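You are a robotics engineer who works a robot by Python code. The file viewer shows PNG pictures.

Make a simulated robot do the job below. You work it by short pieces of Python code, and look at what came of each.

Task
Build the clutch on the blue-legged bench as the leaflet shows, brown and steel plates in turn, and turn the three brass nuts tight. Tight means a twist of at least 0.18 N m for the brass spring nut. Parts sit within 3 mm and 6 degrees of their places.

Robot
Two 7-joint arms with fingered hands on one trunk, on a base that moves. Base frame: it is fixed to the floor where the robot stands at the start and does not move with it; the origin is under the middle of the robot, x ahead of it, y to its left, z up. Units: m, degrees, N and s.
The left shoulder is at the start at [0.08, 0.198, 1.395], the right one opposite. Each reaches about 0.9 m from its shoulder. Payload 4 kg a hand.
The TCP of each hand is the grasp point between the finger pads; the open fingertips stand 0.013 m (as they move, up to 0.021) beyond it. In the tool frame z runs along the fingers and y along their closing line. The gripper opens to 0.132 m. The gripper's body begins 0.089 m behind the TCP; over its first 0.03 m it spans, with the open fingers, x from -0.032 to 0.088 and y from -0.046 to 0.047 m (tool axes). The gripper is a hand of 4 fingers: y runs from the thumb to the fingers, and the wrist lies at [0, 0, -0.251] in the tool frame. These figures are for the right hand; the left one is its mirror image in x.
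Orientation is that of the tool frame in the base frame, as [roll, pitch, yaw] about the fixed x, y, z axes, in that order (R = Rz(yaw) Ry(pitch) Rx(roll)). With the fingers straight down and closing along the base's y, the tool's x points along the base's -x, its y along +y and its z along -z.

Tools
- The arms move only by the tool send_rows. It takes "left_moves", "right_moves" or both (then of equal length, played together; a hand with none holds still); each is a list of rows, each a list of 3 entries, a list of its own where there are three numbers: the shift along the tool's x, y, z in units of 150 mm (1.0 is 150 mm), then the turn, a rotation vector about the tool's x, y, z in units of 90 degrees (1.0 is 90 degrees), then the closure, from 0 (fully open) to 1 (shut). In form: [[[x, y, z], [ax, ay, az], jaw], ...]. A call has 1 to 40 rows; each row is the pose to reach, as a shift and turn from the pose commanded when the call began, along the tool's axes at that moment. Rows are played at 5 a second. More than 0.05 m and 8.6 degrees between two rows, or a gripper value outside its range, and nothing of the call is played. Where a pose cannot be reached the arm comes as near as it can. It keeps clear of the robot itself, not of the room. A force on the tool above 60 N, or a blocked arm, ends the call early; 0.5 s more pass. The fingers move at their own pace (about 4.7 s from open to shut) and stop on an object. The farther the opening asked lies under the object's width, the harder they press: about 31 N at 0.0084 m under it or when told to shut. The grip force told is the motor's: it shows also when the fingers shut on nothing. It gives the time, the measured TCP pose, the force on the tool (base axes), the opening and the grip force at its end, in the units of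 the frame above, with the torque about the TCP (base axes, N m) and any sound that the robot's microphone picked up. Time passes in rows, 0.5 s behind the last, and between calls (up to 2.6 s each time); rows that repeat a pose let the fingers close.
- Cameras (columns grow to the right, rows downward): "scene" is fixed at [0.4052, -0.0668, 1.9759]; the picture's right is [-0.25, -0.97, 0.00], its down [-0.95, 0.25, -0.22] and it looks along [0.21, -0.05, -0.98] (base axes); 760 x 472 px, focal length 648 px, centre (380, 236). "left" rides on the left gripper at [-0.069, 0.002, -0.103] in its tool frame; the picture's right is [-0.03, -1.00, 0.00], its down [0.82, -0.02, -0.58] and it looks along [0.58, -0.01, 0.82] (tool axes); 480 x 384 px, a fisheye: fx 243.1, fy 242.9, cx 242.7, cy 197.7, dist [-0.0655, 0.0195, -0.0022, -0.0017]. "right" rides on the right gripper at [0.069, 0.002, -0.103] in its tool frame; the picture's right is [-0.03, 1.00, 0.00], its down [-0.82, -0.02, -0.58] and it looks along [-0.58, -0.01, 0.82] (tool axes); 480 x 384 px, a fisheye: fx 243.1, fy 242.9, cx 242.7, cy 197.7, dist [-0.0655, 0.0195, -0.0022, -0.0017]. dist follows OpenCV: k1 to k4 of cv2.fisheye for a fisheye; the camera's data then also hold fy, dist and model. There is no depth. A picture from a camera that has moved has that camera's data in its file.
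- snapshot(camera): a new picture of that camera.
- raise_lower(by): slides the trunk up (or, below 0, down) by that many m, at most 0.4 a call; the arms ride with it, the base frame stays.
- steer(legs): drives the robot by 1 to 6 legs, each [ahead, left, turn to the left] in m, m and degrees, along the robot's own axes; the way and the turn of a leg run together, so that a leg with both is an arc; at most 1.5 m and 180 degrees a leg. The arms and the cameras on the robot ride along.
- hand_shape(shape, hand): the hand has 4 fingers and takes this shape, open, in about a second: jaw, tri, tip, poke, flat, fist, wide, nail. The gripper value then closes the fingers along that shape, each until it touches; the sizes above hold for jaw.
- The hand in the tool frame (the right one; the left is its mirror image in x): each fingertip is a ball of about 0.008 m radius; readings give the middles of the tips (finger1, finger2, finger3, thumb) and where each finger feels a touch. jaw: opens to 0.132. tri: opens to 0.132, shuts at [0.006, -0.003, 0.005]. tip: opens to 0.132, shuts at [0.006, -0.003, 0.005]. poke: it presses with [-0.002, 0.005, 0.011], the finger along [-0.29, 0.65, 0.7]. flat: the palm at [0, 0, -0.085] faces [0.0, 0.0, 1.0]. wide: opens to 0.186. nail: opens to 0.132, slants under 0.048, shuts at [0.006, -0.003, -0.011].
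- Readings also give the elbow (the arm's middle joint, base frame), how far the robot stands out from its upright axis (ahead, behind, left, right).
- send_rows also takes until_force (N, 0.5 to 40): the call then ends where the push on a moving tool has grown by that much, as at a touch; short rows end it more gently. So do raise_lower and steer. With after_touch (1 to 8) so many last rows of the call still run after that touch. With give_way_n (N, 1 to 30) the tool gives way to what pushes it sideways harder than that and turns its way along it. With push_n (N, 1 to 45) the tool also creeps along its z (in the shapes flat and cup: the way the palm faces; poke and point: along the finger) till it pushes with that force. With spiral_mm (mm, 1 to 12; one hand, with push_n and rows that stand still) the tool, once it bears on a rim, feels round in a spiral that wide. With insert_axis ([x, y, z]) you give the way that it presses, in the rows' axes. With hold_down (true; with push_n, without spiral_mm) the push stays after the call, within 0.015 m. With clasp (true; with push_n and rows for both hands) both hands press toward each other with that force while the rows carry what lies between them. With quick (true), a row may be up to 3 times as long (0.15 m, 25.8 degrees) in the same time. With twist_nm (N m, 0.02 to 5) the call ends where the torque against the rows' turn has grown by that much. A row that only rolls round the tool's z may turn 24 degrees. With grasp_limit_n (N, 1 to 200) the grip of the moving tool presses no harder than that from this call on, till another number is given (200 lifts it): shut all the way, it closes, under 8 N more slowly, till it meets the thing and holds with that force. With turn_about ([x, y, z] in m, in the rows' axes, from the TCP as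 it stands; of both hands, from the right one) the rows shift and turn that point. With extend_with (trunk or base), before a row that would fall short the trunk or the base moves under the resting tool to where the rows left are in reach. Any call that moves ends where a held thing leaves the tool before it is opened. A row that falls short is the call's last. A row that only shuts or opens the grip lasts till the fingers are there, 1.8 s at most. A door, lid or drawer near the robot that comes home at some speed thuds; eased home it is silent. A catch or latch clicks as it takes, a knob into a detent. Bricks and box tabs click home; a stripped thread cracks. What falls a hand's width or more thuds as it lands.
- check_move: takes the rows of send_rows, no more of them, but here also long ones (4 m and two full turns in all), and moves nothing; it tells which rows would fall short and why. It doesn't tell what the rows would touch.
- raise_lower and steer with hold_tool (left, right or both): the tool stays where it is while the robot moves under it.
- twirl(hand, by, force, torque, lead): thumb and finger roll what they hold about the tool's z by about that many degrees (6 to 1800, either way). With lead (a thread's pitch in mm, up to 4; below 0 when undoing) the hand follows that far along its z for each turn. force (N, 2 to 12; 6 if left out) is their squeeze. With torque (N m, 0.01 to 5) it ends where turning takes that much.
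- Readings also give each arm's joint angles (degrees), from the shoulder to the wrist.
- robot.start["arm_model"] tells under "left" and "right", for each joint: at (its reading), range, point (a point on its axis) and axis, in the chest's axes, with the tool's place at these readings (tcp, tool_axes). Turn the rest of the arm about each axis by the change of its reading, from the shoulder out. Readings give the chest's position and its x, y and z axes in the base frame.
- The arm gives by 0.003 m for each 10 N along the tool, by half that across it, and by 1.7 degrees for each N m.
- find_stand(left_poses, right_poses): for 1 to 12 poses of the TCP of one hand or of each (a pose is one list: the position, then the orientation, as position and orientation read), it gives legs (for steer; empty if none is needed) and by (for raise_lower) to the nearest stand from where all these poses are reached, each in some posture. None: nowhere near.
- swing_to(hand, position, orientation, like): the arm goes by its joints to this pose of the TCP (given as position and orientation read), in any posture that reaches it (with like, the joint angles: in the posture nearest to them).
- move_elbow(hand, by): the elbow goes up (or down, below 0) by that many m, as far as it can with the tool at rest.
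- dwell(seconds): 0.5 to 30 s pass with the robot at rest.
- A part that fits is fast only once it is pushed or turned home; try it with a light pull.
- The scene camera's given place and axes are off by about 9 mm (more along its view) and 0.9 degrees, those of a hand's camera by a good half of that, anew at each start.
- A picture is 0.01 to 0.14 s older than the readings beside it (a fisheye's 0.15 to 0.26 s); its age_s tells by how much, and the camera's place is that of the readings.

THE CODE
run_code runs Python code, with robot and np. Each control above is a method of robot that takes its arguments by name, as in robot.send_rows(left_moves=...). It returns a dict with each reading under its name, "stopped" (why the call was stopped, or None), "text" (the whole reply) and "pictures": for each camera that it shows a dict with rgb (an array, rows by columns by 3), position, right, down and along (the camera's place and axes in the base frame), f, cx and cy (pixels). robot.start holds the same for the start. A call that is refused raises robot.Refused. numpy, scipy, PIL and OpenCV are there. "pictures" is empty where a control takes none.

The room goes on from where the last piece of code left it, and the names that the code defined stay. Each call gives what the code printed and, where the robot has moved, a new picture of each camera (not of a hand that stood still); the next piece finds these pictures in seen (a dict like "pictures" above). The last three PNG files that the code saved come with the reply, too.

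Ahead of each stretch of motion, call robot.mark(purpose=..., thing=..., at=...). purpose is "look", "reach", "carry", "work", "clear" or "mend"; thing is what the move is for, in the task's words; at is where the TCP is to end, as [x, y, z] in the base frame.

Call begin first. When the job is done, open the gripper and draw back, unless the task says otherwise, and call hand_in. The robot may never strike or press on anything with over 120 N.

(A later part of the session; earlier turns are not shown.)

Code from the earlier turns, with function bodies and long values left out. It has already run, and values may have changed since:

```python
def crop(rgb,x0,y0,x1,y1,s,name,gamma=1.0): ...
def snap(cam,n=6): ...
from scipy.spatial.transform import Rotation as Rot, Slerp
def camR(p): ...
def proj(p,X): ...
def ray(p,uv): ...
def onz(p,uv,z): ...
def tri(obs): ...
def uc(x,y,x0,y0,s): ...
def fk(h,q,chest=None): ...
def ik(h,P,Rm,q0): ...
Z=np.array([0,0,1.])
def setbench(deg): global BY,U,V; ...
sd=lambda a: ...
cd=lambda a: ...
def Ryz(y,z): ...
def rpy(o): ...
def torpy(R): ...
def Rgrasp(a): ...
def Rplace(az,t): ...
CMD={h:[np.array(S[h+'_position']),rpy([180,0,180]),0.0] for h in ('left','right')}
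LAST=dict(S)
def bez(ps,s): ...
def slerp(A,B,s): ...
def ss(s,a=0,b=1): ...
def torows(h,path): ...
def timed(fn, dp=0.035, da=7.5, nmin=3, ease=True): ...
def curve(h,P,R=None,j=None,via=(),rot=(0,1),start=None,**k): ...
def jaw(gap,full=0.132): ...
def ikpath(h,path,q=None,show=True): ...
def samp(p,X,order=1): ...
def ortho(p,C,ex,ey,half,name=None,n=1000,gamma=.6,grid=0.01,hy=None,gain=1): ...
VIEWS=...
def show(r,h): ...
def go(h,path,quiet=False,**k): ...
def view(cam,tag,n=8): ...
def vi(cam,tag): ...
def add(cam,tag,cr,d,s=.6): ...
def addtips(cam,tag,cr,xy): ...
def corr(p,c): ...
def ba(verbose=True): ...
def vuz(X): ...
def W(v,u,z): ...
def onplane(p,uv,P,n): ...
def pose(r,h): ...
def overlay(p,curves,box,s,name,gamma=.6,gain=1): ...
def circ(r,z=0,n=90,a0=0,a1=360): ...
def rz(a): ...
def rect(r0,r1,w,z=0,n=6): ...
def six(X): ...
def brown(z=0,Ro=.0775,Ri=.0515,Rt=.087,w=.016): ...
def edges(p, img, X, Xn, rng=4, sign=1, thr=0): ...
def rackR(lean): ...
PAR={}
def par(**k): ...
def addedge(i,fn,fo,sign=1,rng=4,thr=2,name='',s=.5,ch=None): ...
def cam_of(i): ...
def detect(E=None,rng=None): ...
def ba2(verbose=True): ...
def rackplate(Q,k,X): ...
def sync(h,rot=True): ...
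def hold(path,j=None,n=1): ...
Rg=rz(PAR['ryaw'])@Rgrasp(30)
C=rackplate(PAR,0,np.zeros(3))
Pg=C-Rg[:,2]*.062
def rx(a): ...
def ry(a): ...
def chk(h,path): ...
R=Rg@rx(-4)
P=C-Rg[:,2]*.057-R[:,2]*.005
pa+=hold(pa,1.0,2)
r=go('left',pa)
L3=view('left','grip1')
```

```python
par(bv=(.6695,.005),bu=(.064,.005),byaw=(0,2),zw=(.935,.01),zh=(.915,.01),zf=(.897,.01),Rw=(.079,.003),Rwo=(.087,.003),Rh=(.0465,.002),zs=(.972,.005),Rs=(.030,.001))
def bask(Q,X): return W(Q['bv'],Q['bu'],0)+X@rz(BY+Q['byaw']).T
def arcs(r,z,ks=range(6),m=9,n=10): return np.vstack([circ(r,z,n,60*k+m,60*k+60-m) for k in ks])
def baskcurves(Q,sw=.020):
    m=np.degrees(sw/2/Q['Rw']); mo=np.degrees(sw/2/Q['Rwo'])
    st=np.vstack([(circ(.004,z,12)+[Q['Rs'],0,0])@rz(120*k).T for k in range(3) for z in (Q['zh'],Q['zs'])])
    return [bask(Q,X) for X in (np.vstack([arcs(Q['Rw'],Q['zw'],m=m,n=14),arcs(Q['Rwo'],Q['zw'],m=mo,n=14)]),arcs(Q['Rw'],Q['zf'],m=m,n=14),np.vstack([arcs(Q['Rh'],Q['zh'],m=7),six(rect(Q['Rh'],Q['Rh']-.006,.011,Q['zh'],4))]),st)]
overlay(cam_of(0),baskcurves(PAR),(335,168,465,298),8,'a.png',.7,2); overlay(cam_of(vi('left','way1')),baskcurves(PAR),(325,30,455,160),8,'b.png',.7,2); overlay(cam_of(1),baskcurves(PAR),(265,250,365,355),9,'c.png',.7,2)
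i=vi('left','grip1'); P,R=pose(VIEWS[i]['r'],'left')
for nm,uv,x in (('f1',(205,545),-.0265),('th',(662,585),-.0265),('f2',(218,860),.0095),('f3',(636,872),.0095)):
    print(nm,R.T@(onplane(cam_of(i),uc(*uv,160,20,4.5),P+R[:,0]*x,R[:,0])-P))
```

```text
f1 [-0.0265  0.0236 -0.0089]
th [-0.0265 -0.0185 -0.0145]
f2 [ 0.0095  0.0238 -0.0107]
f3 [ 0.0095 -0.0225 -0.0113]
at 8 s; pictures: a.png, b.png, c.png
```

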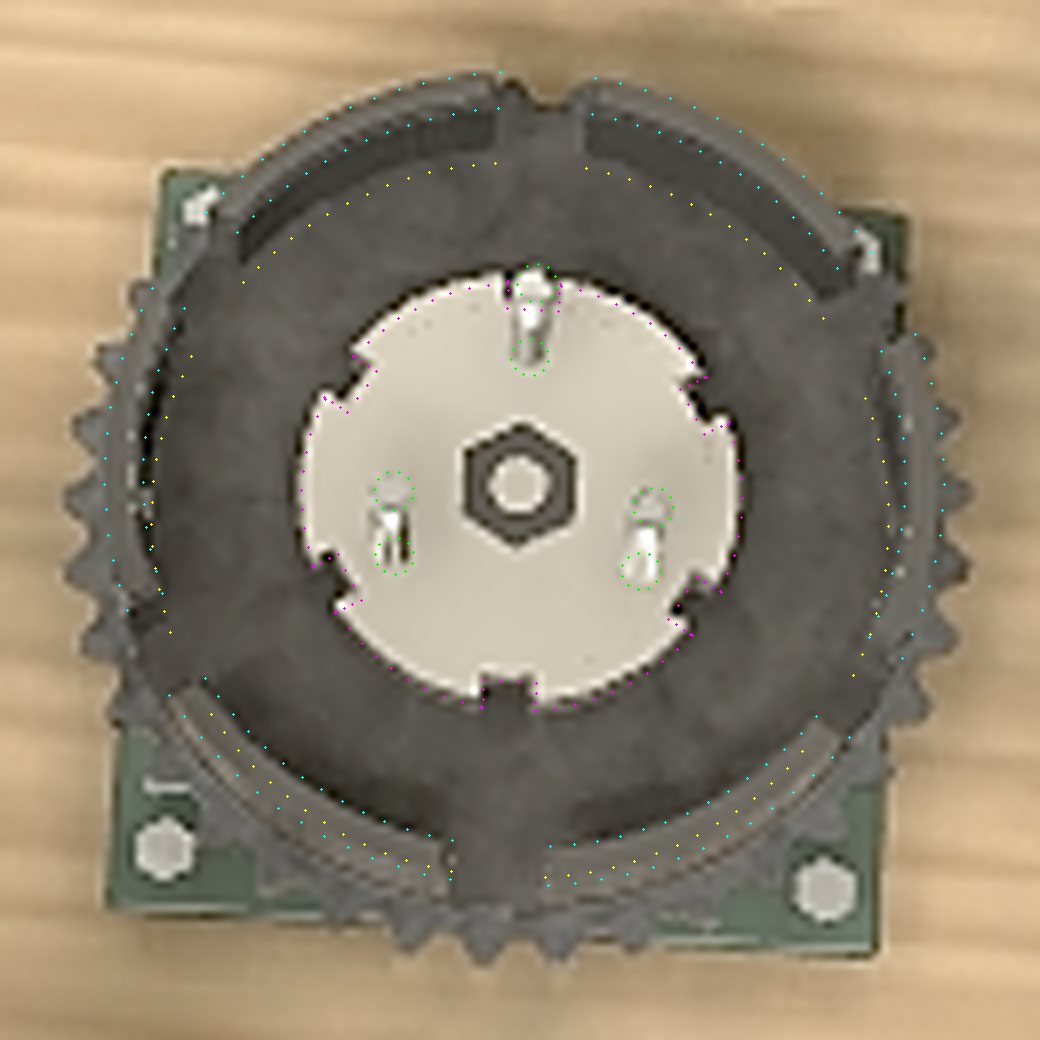

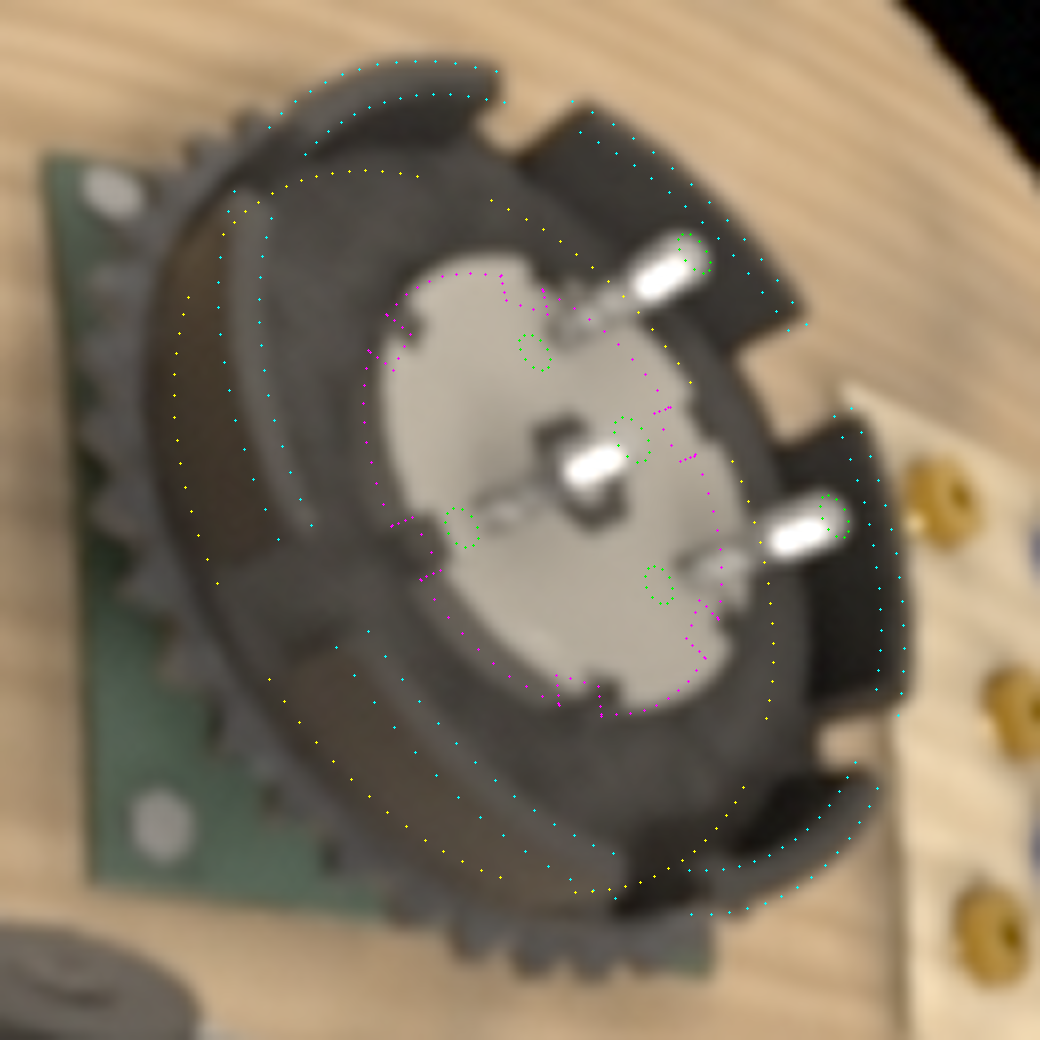

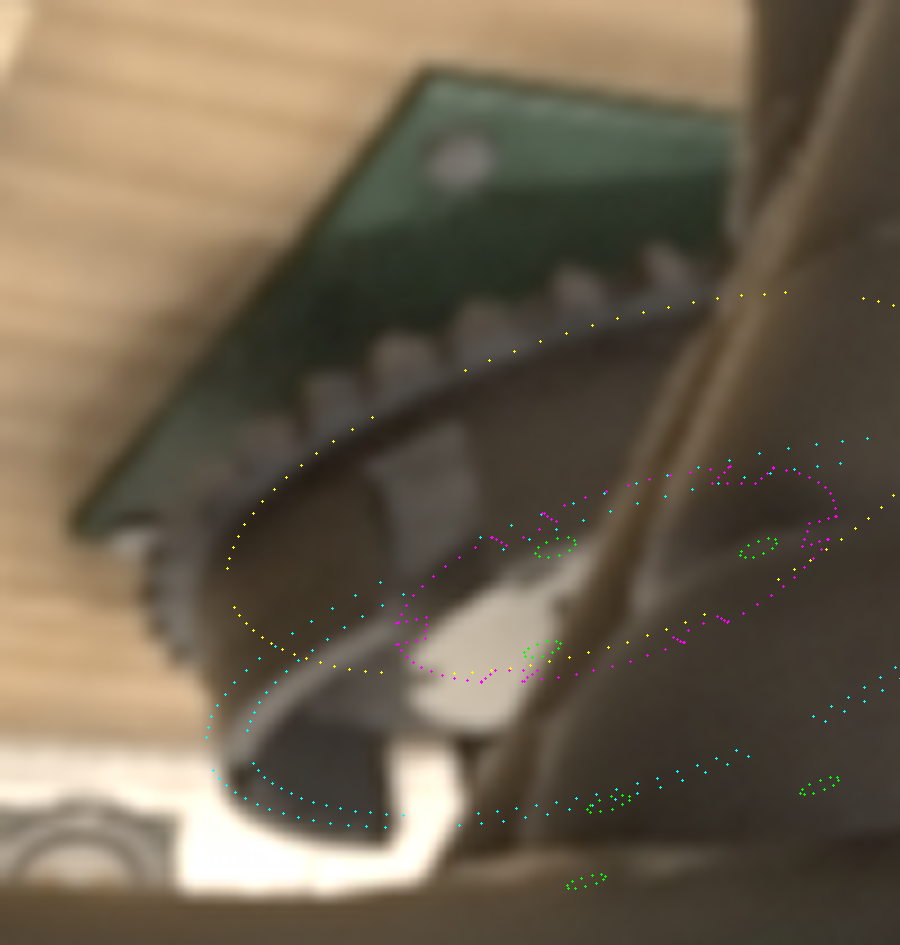

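```python
par(zw=(.938,.01),zh=(.925,.01),zf=(.907,.01),Rwo=(.086,.003))
def bedge(i,rn,zn,ks,sign,name,m=10,thr=1.0,rng=3):
    addedge(i,lambda Q:bask(Q,arcs(Q[rn],Q[zn],ks,m)),lambda Q:bask(Q,arcs(Q[rn]+.001,Q[zn],ks,m)),sign,rng,thr,name)
w1=vi('left','way1')
bedge(0,'Rh','zh',range(6),-1,'hub'); bedge(w1,'Rh','zh',range(6),-1,'hub')
bedge(0,'Rwo','zw',(0,5),1,'wallout'); bedge(w1,'Rwo','zw',(0,4,5),1,'wallout')
bedge(0,'Rw','zw',(0,5,2,3),1,'wallin'); bedge(w1,'Rw','zw',(0,3),1,'wallin')
bedge(0,'Rw','zf',(0,5),-1,'floor'); bedge(w1,'Rw','zf',(0,4,5),-1,'floor',thr=.5)
detect(rng=2); ba2(False); detect(rng=1.5); ba2()
overlay(cam_of(0),baskcurves(PAR),(335,168,465,298),8,'a.png',.7,2); overlay(cam_of(w1),baskcurves(PAR),(325,30,455,160),8,'b.png',.7,2)
INRACK=[1,2,3,4]
def clear(X):
    X=np.atleast_2d(X); q=vuz(X); d={}
    for k in INRACK:
        c=vuz(rackplate(PAR,k,np.zeros(3))); rr=np.hypot(q[:,0]-c[0],q[:,2]-c[2]); d['p%d'%k]=np.hypot(np.maximum(rr-(.087 if k<3 else .076),0),q[:,1]-c[1]).min()-.002
    d['rack']=np.linalg.norm(np.maximum(np.abs(q-[.669,.384,.88])-[.07,.115,.03],0),axis=1).min()
    rr=np.hypot(q[:,0]-PAR['bv'],q[:,1]-PAR['bu'])
    d['basket']=np.hypot(np.maximum(rr-.088,0),np.maximum(q[:,2]-.94,0)).min(); d['studs']=np.hypot(np.maximum(rr-.035,0),np.maximum(q[:,2]-.973,0)).min()
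    k=min(d,key=d.get); return k,round(d[k]*1000)
def heldpts(P,R,droop): return P+R[:,2]*.005+(circ(.087,0,36)[:,[0,2,1]]+[0,0,.057])@(R@rx(droop)).T
P0,Rn,_=CMD['left']
Rp=Rplace(0,0); Pm=W(.585,.24,1.16); Rm=slerp(Rn,Rp,.6)
def f1(s):
    if s<.25: return P0+Z*.055*s/.25,Rn,1.
    t=(s-.25)/.75; return bez([P0+Z*.055,W(.62,.475,1.18),W(.58,.45,1.19),Pm],t),slerp(Rn,Rm,ss(t,.15,1)),1.
pa=timed(f1,dp=.025,da=6)
for p,R,j in pa: print(vuz(p),clear(heldpts(p,R,4)),clear(heldpts(p,R,np.degrees(np.arctan2(R[2,1],-R[2,2])))))
ikpath('left',pa); r=chk('left',pa)
```

```text
scene start d [-0. -0. -0. -0.  0. -0.]
  lm rms 0.2 []
  edge b1Ro 28 med -0.06 mad 0.08
  edge b1Ri 30 med 0.06 mad 0.11
  edge b2Ro 28 med -0.08 mad 0.13
  edge b2Ri 26 med 0.12 mad 0.2
  edge b3Ro 28 med -0.04 mad 0.13
  edge b3Ri 28 med 0.07 mad 0.15
  edge hub 60 med 0.11 mad 0.12
  edge wallout 19 med -0.02 mad 0.12
  edge wallin 40 med -0.46 mad 0.5
  edge floor 18 med 0.22 mad 0.22
right start d [ 0.  -0.  -0.1  0.1  0.   0. ]
  lm rms 0.22 []
left start d [-0.2 -0.2 -0.   0.2 -0.2 -0.3]
  lm rms 0.95 []
left way1 d [-0.2 -0.1  0.7 -0.2 -0.   0.3]
  lm rms 0.35 []
  tips [[-0.8, 0.7], [-1.1, -1.7], [1.5, -0.9], [-3.5, 1.0]]
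  edge b1Ro 30 med 0.11 mad 0.18
  edge b1Ri 30 med -0.16 mad 0.17
  edge b2Ro 30 med 0.11 mad 0.12
  edge b2Ri 20 med -0.21 mad 0.34
  edge b3Ro 26 med 0.01 mad 0.11
  edge b3Ri 26 med -0.08 mad 0.2
  edge hub 58 med -0.19 mad 0.22
  edge wallout 29 med -0.01 mad 0.12
  edge wallin 15 med 0.8 mad 0.8
  edge floor 26 med -0.09 mad 0.37
left pre1 d [ 0.4  0.4 -0.6 -0.1  0.  -0.2]
  lm rms 0.3 []
  tips [[-0.0, 0.9], [0.1, 0.3], [0.8, -0.4], [1.1, 0.3]]
  edge b2Ro 28 med -0.02 mad 0.14
  edge b2Ri 23 med 0.11 mad 0.19
  edge b3Ro 30 med 0.07 mad 0.14
  edge b3Ri 24 med -0.13 mad 0.22
scene [-7.1246 -3.3235 -2.4348] [ 0.7412 -0.6205 -0.1293]
left [-7.7005  3.9286  1.8105] [-0.187  -0.1619 -0.3621]
right [ 1.8977 -3.2815 -7.6445] [0.0589 0.0464 0.0114]
{'rv': 0.6694, 'ru': 0.4751, 'rz': 0.9413, 'pitch': 0.0452, 'ryaw': 0.1816, 'Ro': 0.0775, 'Ri': 0.0503, 'tb': 0.003, 'l0': 0.2558, 'l1': 0.1396, 'l2': -0.0092, 'bv': 0.6692, 'bu': 0.065, 'byaw': -1.1011, 'zw': 0.9378, 'zh': 0.9231, 'zf': 0.9077, 'Rw': 0.0792, 'Rwo': 0.0867, 'Rh': 0.0463, 'zs': 0.972, 'Rs': 0.03}
[0.6386 0.4742 1.0023] ('rack', 0) ('rack', 0)
[0.6386 0.4742 1.0196] ('rack', 0) ('rack', 0)
[0.6386 0.4742 1.0436] ('rack', 0) ('rack', 0)
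[0.6358 0.4741 1.0674] ('rack', 17) ('rack', 17)
[0.6312 0.4732 1.091 ] ('rack', 40) ('rack', 40)
[0.6254 0.4703 1.1141] ('p1', 39) ('p1', 38)
[0.6182 0.464  1.1358] ('p1', 37) ('p1', 26)
[0.6122 0.4559 1.1496] ('p1', 35) ('p1', 11)
[0.6075 0.4471 1.1583] ('p1', 35) ('p1', 0)
[0.6034 0.4373 1.1644] ('p1', 35) ('p1', 5)
[0.5997 0.4261 1.1687] ('p1', 36) ('p2', 14)
[0.5963 0.4131 1.1717] ('p1', 37) ('p2', 12)
[0.5932 0.3979 1.1735] ('p1', 38) ('p2', 20)
[0.5903 0.3793 1.174 ] ('p1', 41) ('p3', 28)
[0.5878 0.3564 1.1733] ('p1', 47) ('p4', 33)
[0.5861 0.3325 1.1715] ('p2', 53) ('p4', 30)
[0.5851 0.3086 1.169 ] ('p2', 53) ('p4', 34)
[0.5846 0.2848 1.1661] ('p2', 59) ('p4', 41)
[0.5846 0.2609 1.1629] ('p3', 63) ('p4', 51)
[0.5849 0.2457 1.1608] ('p3', 64) ('p4', 59)
[0.585 0.24  1.16 ] ('p4', 63) ('p4', 61)
20 [ -23.   -5.   29.  105.  138.   75. -154.] 0.0 elbow [0.1588 0.1636 1.0893] wrist [0.3975 0.0602 1.2528]
every row is in reach
at 8 s; pictures: scene, a.png, b.png
```

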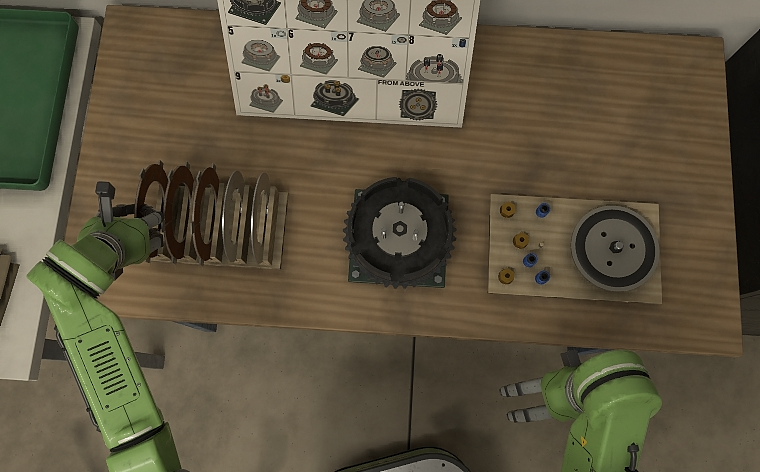

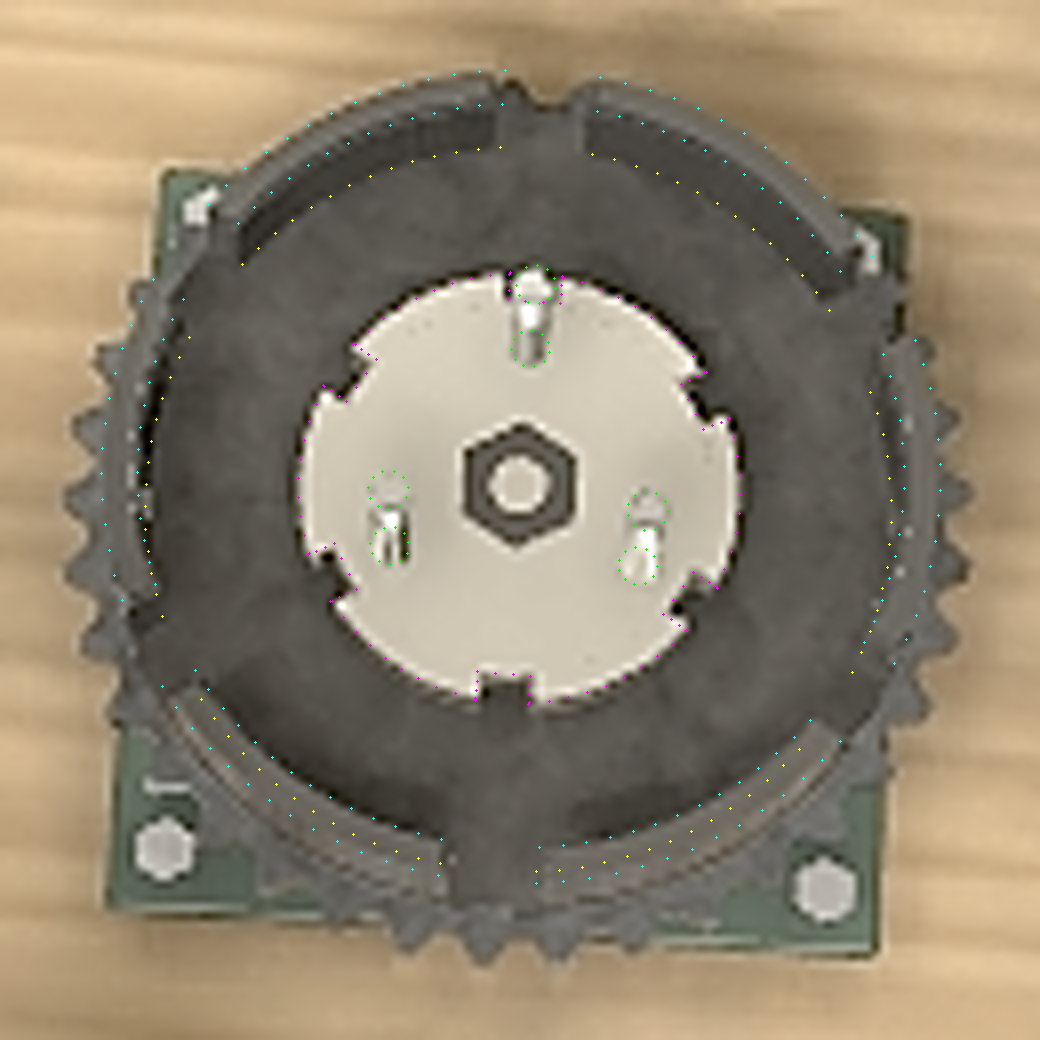

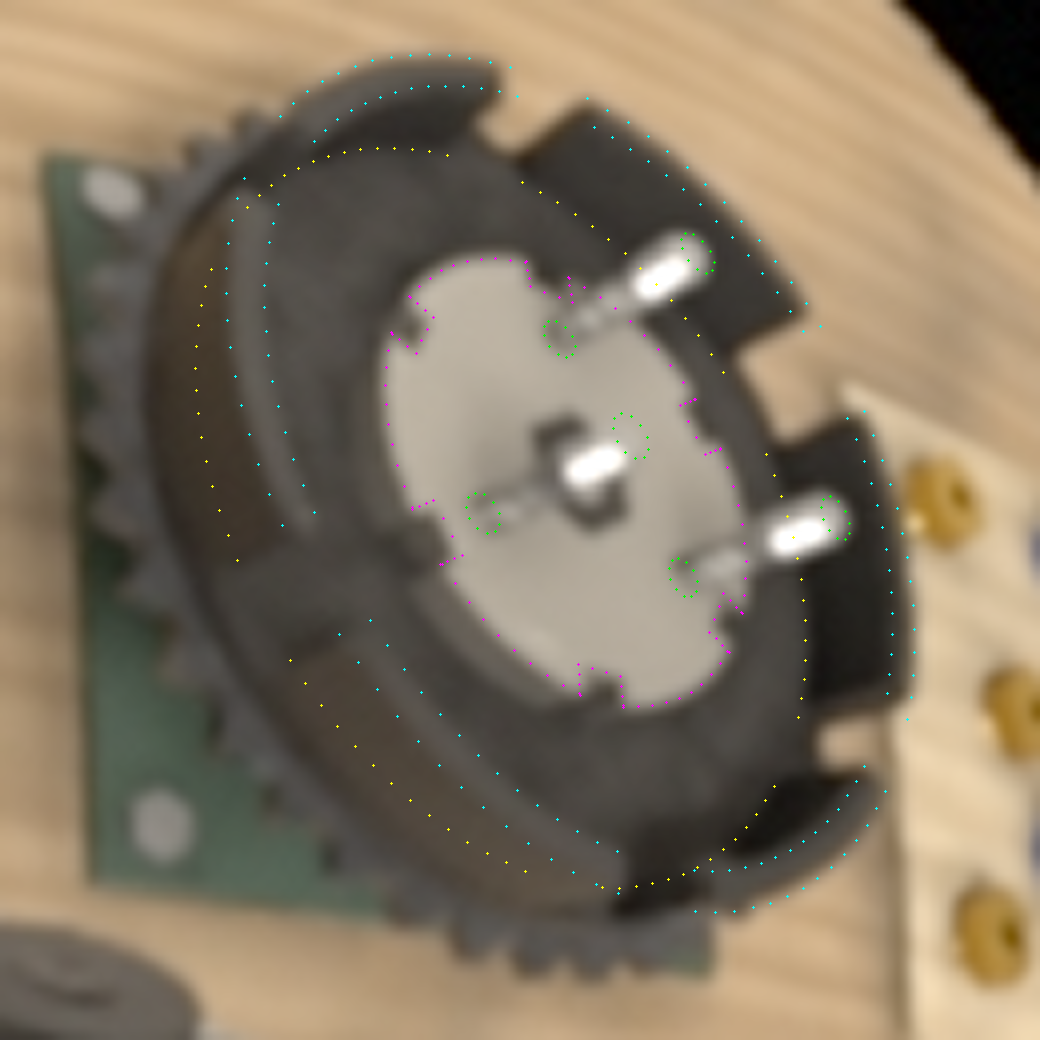

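```python
par(byaw=(.18,.02))
Pm=W(.585,.22,1.15); Rm=slerp(Rn,Rp,.7)
def f1(s):
    if s<.25: return P0+Z*.055*s/.25,Rn,1.
    t=(s-.25)/.75; return bez([P0+Z*.055,W(.62,.478,1.20),W(.57,.45,1.22),Pm],t),slerp(Rn,Rm,ss(t,.2,1)),1.
pa=timed(f1,dp=.028,da=6)
print([clear(heldpts(p,R,np.degrees(np.arctan2(R[2,1],-R[2,2])))) for p,R,j in pa])
r=chk('left',pa)
if r['text'].startswith('every'):
    robot.mark(purpose='carry',thing='first brown plate',at=W(.607,.065,1.03).tolist())
    r=go('left',pa)
    L4=view('left','mid1'); crop(L4['rgb'],0,0,480,384,3,'a.png',.6)
```

```text
[('rack', 0), ('rack', 0), ('rack', 0), ('rack', 27), ('p1', 42), ('p1', 38), ('p1', 26), ('p1', 14), ('p1', 12), ('p1', 21), ('p2', 27), ('p2', 28), ('p2', 32), ('p2', 40), ('p3', 44), ('p4', 43), ('p4', 41), ('p4', 42), ('p4', 47), ('p4', 54), ('p4', 60), ('p4', 62)]
every row is in reach
t 12.9 stopped: None | pos [0.6242 0.0269 1.1518] err mm [-0.2 -0.5  1.8] rot err [-0.1  -0.02 -0.09]
  F [0.1, -0.2, -1.3] T [-0.03, 0.07, -0.02] gap 0.0024 grip 31.6 q [-25.6, -5.5, 21.3, 109.4, 139.5, 63.1, -155.0] chest z 1.3924
  tips [[-0.0174, 0.006, 0.0059], [0.0181, 0.0068, 0.0044], [0.0179, -0.0058, 0.0037], [-0.0184, -0.0073, 0.0041]]
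   {'left_touch': [[-0.0182, 0.0026, 0.0039], [0.0186, 0.003, 0.0039], [0.0181, -0.0022, 0.0038], [-0.0179, -0.0024, 0.0041]], "left joints allow a turn about the tool's z of": [20.0, -330.0]}
at 13 s; pictures: scene, left, a.png
```

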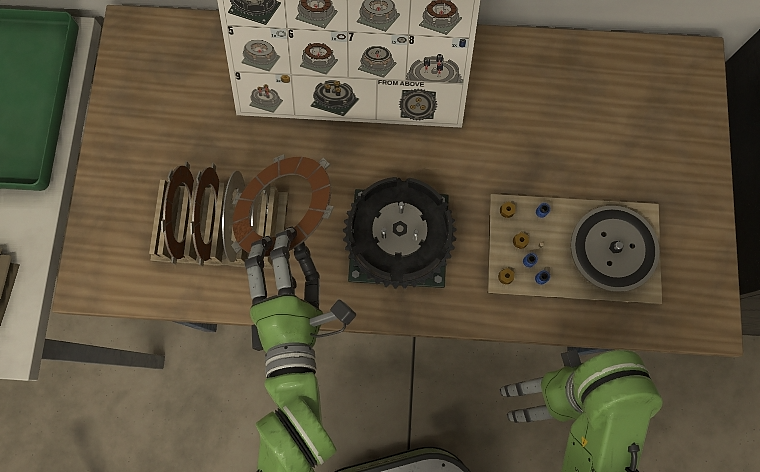

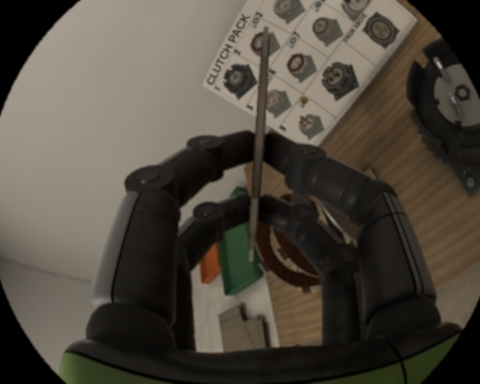

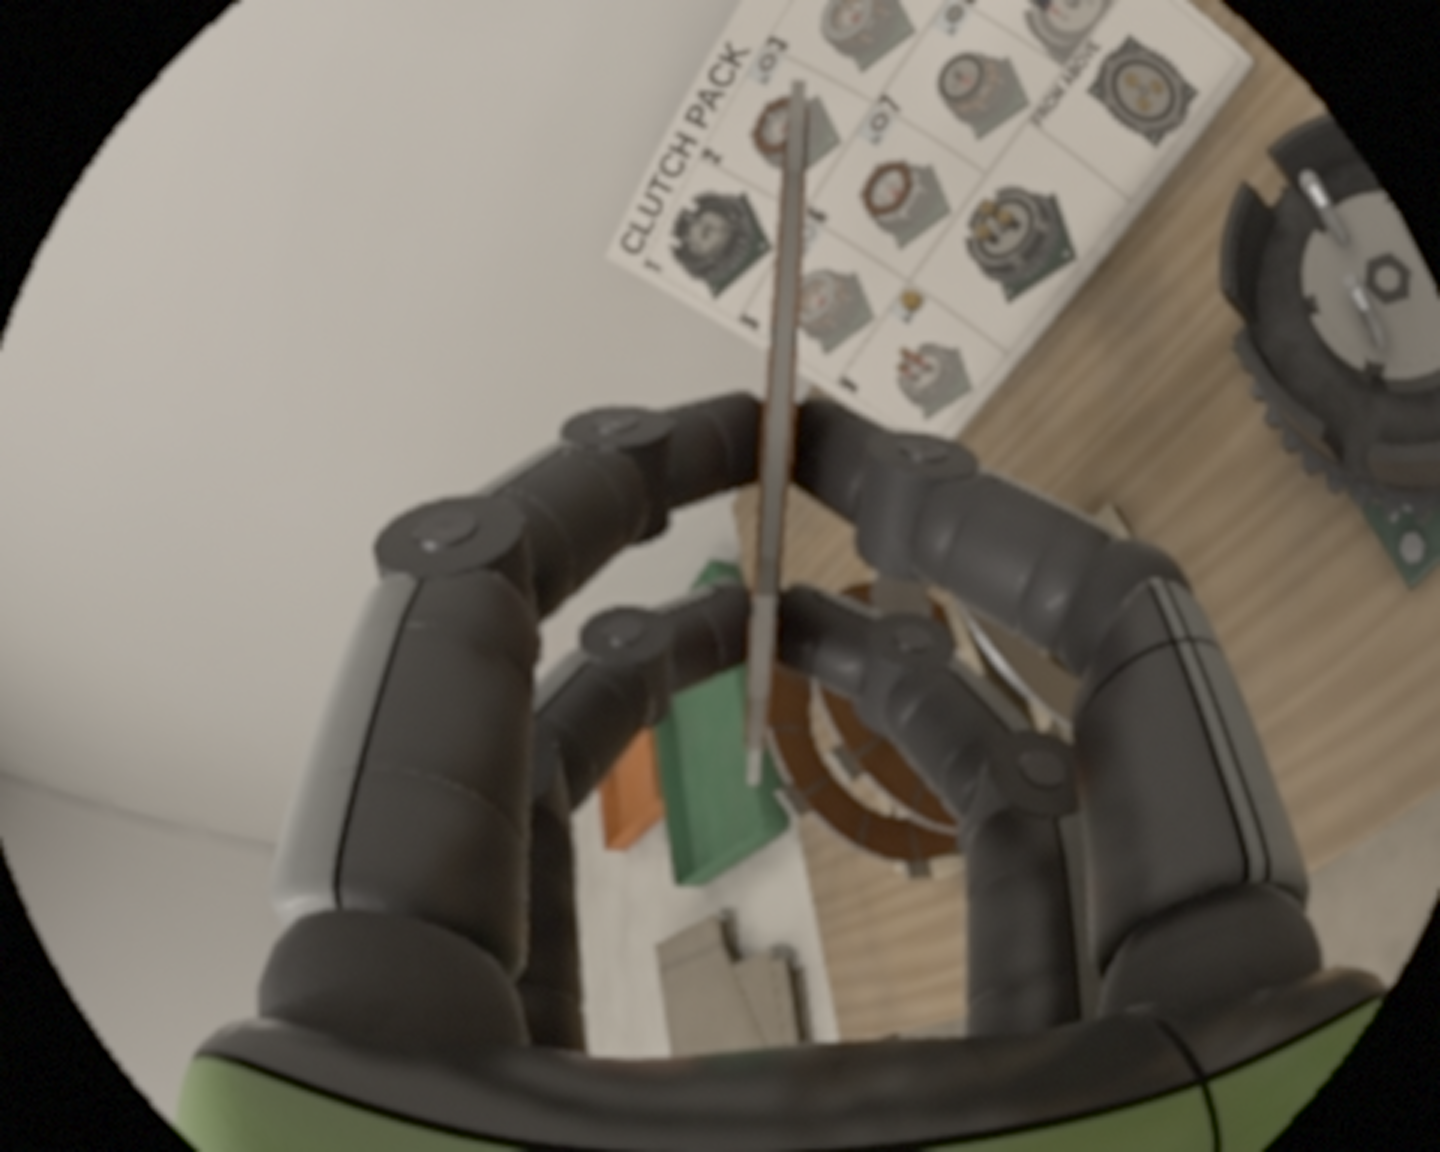

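```python
RB=rz(PAR['byaw']); BC=W(PAR['bv'],PAR['bu'],0)
RD=RB@Ryz(U,-Z); ZH=1.0
def lefthand(lean,d=.057):
    R0=RB@Rplace(0,0); R=R0@rx(lean); return BC+Z*ZH-R0[:,2]*d-R[:,2]*.005,R
def spheres(h,P,R,gap):
    sx=1 if h=='right' else -1; y=gap/2+.008; L=[]
    for x in (-.018,.018):
        for s in (-1,1):
            L+=[(x,s*y,.003,.009),(x,s*max(y,y*.75+.018),-.014,.01),(x,s*(.038+y*.4),-.043,.012),(x,s*.03,-.085,.02)]
    L+=[(0,0,-.12,.048),(0,0,-.18,.045),(0,0,-.25,.06),(sx*.072,0,-.108,.025)]
    L=np.array(L); return P+L[:,:3]@R.T,L[:,3]
def handgap(a,b,gl=.002,gr=.17,plate=True):
    A,ra=spheres('left',a[0],a[1],gl); B,rb=spheres('right',b[0],b[1],gr)
    if plate: H=heldpts(a[0],a[1],2); A=np.vstack([A,H]); ra=np.r_[ra,np.full(len(H),.002)]
    return round((np.linalg.norm(A[:,None]-B[None],axis=2)-ra[:,None]-rb[None]).min()*1000)
def pad(a,n,front=None): return ([front]*(n-len(a))+a) if front is not None else a+[a[-1]]*(n-len(a))
def go2(pl,pr,**k):
    r=robot.send_rows(left_moves=torows('left',pl),right_moves=torows('right',pr),**k)
    for h,pa in (('left',pl),('right',pr)): CMD[h]=[np.array(pa[-1][0]),np.array(pa[-1][1]),pa[-1][2]]
    LAST.update({k:v for k,v in r.items() if k!='pictures'}); show(r,'left'); show(r,'right'); return r
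sync('left'); sync('right')
PL,RL=lefthand(-4)
pl=curve('left',PL,RL,via=[PL+Z*.09+U*.03],dp=.028,da=6)
pr=curve('right',BC+Z*(ZH+.04),RD,jaw(.166,.186),via=[W(.55,-.18,1.06),W(.669,-.05,1.08)],dp=.032)
n=max(len(pl),len(pr)); print(len(pl),len(pr)); pl=pad(pl,n); pr=pad(pr,n)
print([handgap(a,b) for a,b in zip(pl,pr)]); print([clear(heldpts(p,R,4)) for p,R,j in pl])
ikpath('left',pl); ikpath('right',pr)
print(robot.check_move(left_moves=torows('left',pl),right_moves=torows('right',pr))['text'])
print(robot.check_move(left_moves=torows('left',pl+[pl[-1]]),right_moves=torows('right',pr+[(BC+Z*(ZH-.005),RD,.1)]))['text'])
```

```text
11 15
[236, 218, 183, 139, 99, 59, 27, 14, 20, 14, 28, 37, 35, 26, 24]
[('p4', 68), ('p4', 65), ('p4', 66), ('p4', 71), ('p4', 80), ('p4', 91), ('studs', 90), ('studs', 76), ('studs', 64), ('studs', 60), ('studs', 59), ('studs', 59), ('studs', 59), ('studs', 59), ('studs', 59)]
14 [-42.  11.  -8.  78.  54.  31. -69.] 0.0 elbow [0.1376 0.1465 1.0653] wrist [ 0.3588 -0.0499  0.9821]
14 [ -5.  43.  19.  48. 125. 141.  58.] 0.0 elbow [ 0.3576 -0.1727  1.2243] wrist [ 0.6562 -0.1461  1.2913]
every row is in reach
left fingertips at the last pose, as now bent (base frame): [[0.597, -0.146, 1.006], [0.607, -0.112, 1.007], [0.607, -0.112, 0.994], [0.596, -0.146, 0.993]]
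right fingertips at the last pose, as now bent (base frame): [[0.66, -0.071, 1.036], [0.695, -0.082, 1.036], [0.649, -0.223, 1.036], [0.615, -0.212, 1.036]]
every row is in reach
left fingertips at the last pose, as now bent (base frame): [[0.597, -0.146, 1.006], [0.607, -0.112, 1.007], [0.607, -0.112, 0.994], [0.596, -0.146, 0.993]]
right fingertips at the last pose, as now bent (base frame): [[0.66, -0.071, 0.991], [0.695, -0.082, 0.991], [0.649, -0.223, 0.991], [0.615, -0.212, 0.991]]
at 13 s; pictures: scene
```

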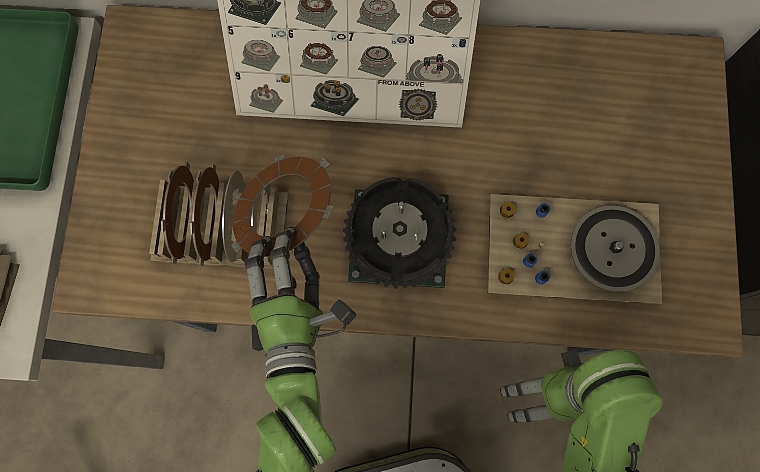

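```python
robot.mark(purpose='carry',thing='first brown plate',at=PL.tolist())
r=robot.hand_shape(shape='wide',hand='right'); LAST.update({k:v for k,v in r.items() if k!='pictures'}); show(r,'right'); CMD['right'][2]=0
RWAIT=W(.655,-.14,1.06)
pr=curve('right',RWAIT,RD,jaw(.166,.186),via=[W(.56,-.21,1.06)],dp=.028)
pl=curve('left',PL,RL,via=[PL+Z*.09+U*.03],dp=.026,da=5)
n=max(len(pl),len(pr)); pl=pad(pl,n); pr=pad(pr,n); g=[handgap(a,b) for a,b in zip(pl,pr)]; print(g)
if min(g)>25:
    r=go2(pl,pr)
    R1=view('right','wait1'); S1=view('scene','ho1'); L5=view('left','ho1')
    crop(R1['rgb'],0,0,480,384,3,'a.png',.6); crop(S1['rgb'],320,140,480,320,6,'b.png',.6)
```

```text
t 13.8 stopped: None | pos [ 0.3435 -0.3042  0.9868] err mm [0. 0. 0.] rot err [0. 0. 0.]
  F [0.0, 0.6, -1.3] T [-0.02, 0.02, -0.04] gap 0.1852 grip 0.1 q [22.4, -41.5, 67.7, 90.9, 109.1, 160.3, -3.2] chest z 1.3924
  tips [[0.0178, 0.1004, -0.0119], [-0.0182, 0.1018, -0.0119], [-0.0183, -0.1011, -0.0121], [0.0175, -0.1009, -0.0137]]
   {'left_touch': [[-0.019, 0.0023, 0.0043], [0.0176, 0.0021, 0.0043], [0.0176, -0.002, 0.0036], [-0.0179, -0.0013, 0.0049]]}
[238, 225, 200, 166, 134, 106, 82, 74, 61, 53, 51, 49]
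t 17.4 stopped: None | pos [ 0.5969 -0.1263  1.    ] err mm [-0.4  0.8  0.3] rot err [0.13 0.06 0.02]
  F [-0.7, 0.0, -1.3] T [-0.02, 0.06, 0.01] gap 0.0024 grip 31.1 q [-41.7, 10.2, -8.1, 80.2, 56.5, 30.8, -71.5] chest z 1.3913
  tips [[-0.0174, 0.006, 0.0059], [0.0181, 0.0068, 0.0044], [0.0179, -0.0058, 0.0037], [-0.0171, -0.0064, 0.0043]]
   {'left_touch': [[-0.0181, 0.002, 0.0041], [0.0178, 0.0011, 0.0048], [0.0185, -0.0012, 0.0038], [-0.0183, -0.0022, 0.0044]], "left joints allow a turn about the tool's z of": [100.0, -240.0], "right joints allow a turn about the tool's z of": [150.0, -220.0]}
t 17.4 stopped: None | pos [ 0.5763 -0.3364  1.0604] err mm [-2.8  0.2  0.4] rot err [-0.13 -0.06  0.02]
  F [0.4, -0.4, 0.3] T [0.03, -0.01, 0.0] gap 0.1662 grip 0.1 q [15.6, 15.6, 61.1, 36.3, 119.5, 148.2, 31.9] chest z 1.3913
  tips [[0.018, 0.0914, -0.006], [-0.0175, 0.091, -0.0054], [-0.0171, -0.0908, -0.0061], [0.018, -0.0911, -0.0059]]
   {'left_touch': [[-0.0181, 0.002, 0.0041], [0.0178, 0.0011, 0.0048], [0.0185, -0.0012, 0.0038], [-0.0183, -0.0022, 0.0044]], "left joints allow a turn about the tool's z of": [100.0, -240.0], "right joints allow a turn about the tool's z of": [150.0, -220.0]}
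at 17 s; pictures: scene, right, left, a.png, b.png
```

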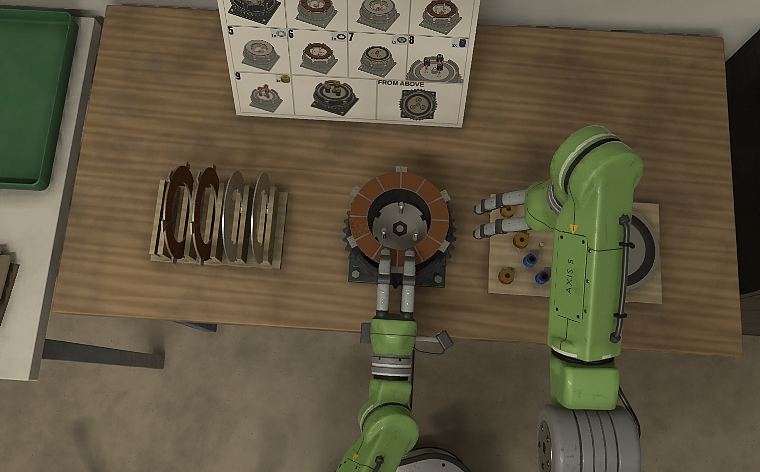

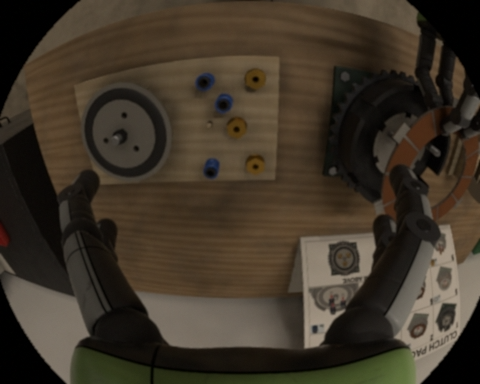

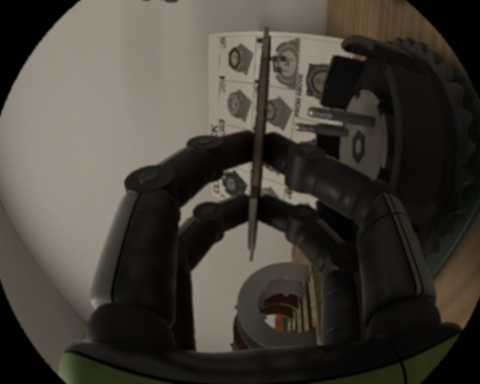

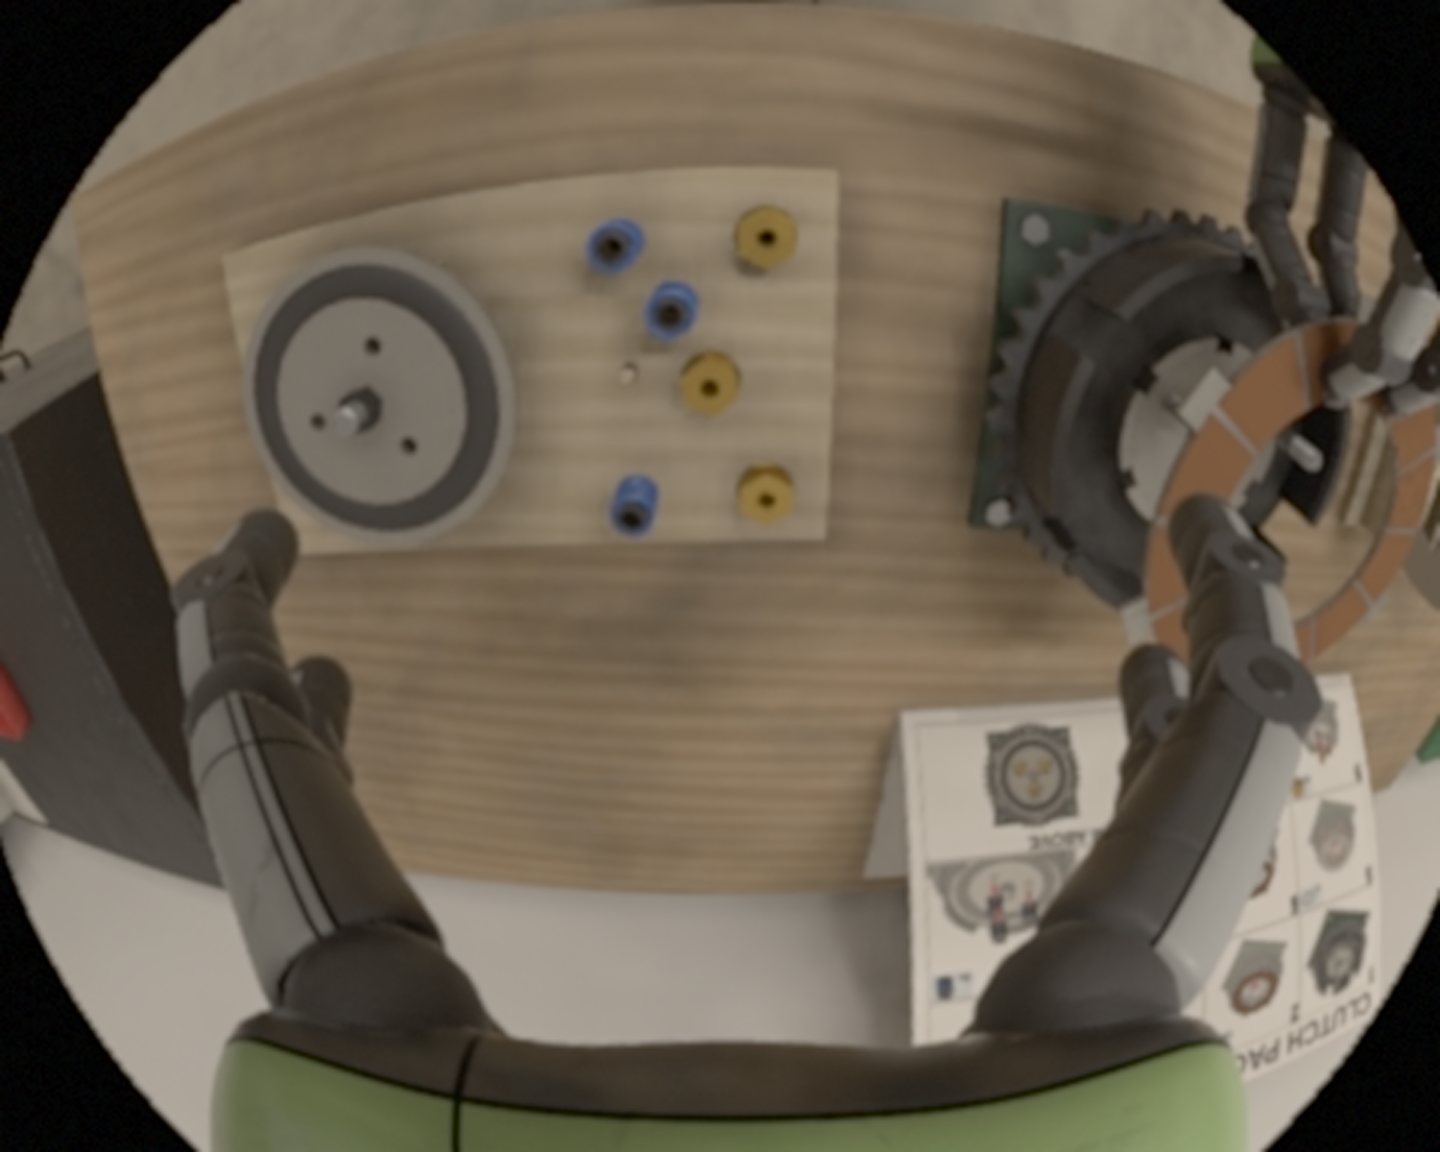

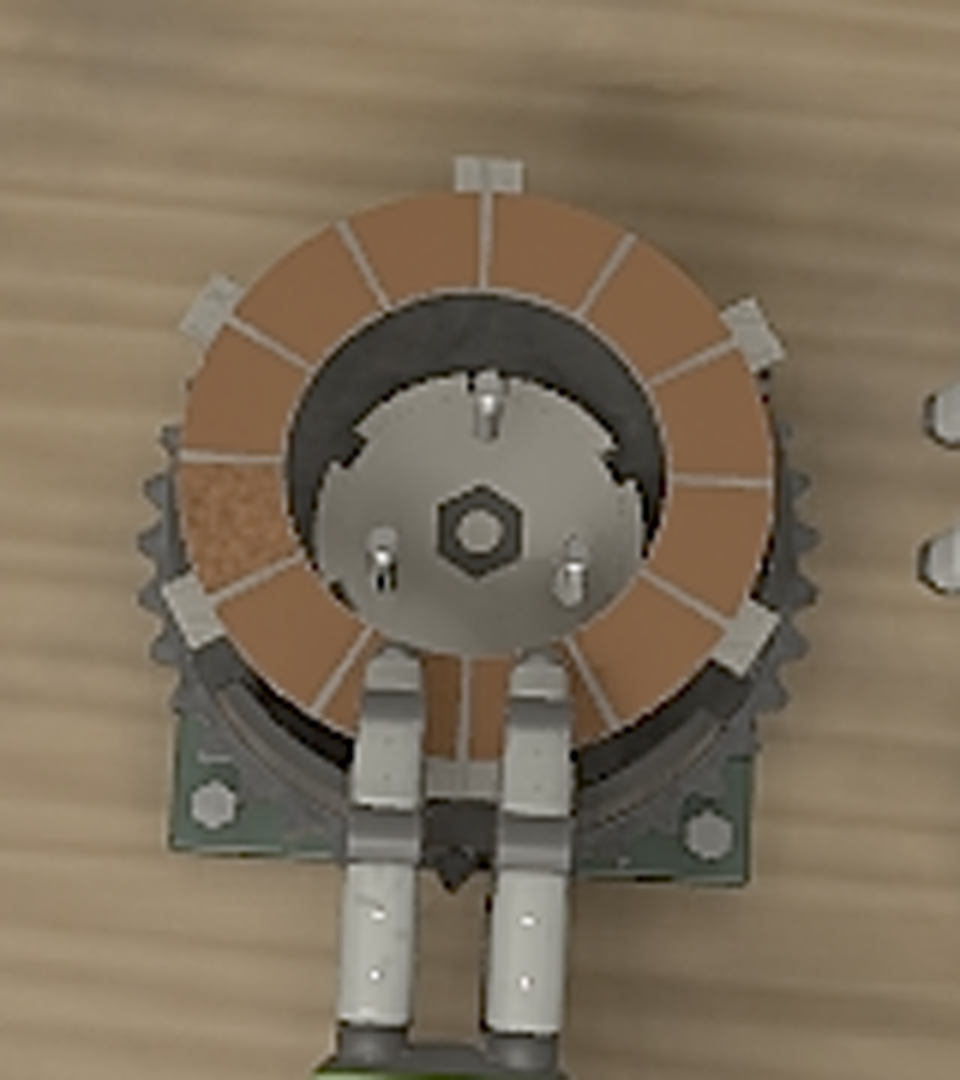

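```python
crop(R1['rgb']*1.6,50,160,130,260,9,'a.png',.6); crop(R1['rgb']*1.6,360,150,450,260,9,'b.png',.6)
overlay(cam_of(vi('left','ho1')),baskcurves(PAR),(240,20,480,280),4,'c.png',.6,2)
```

```text
at 17 s; pictures: a.png, b.png, c.png
```

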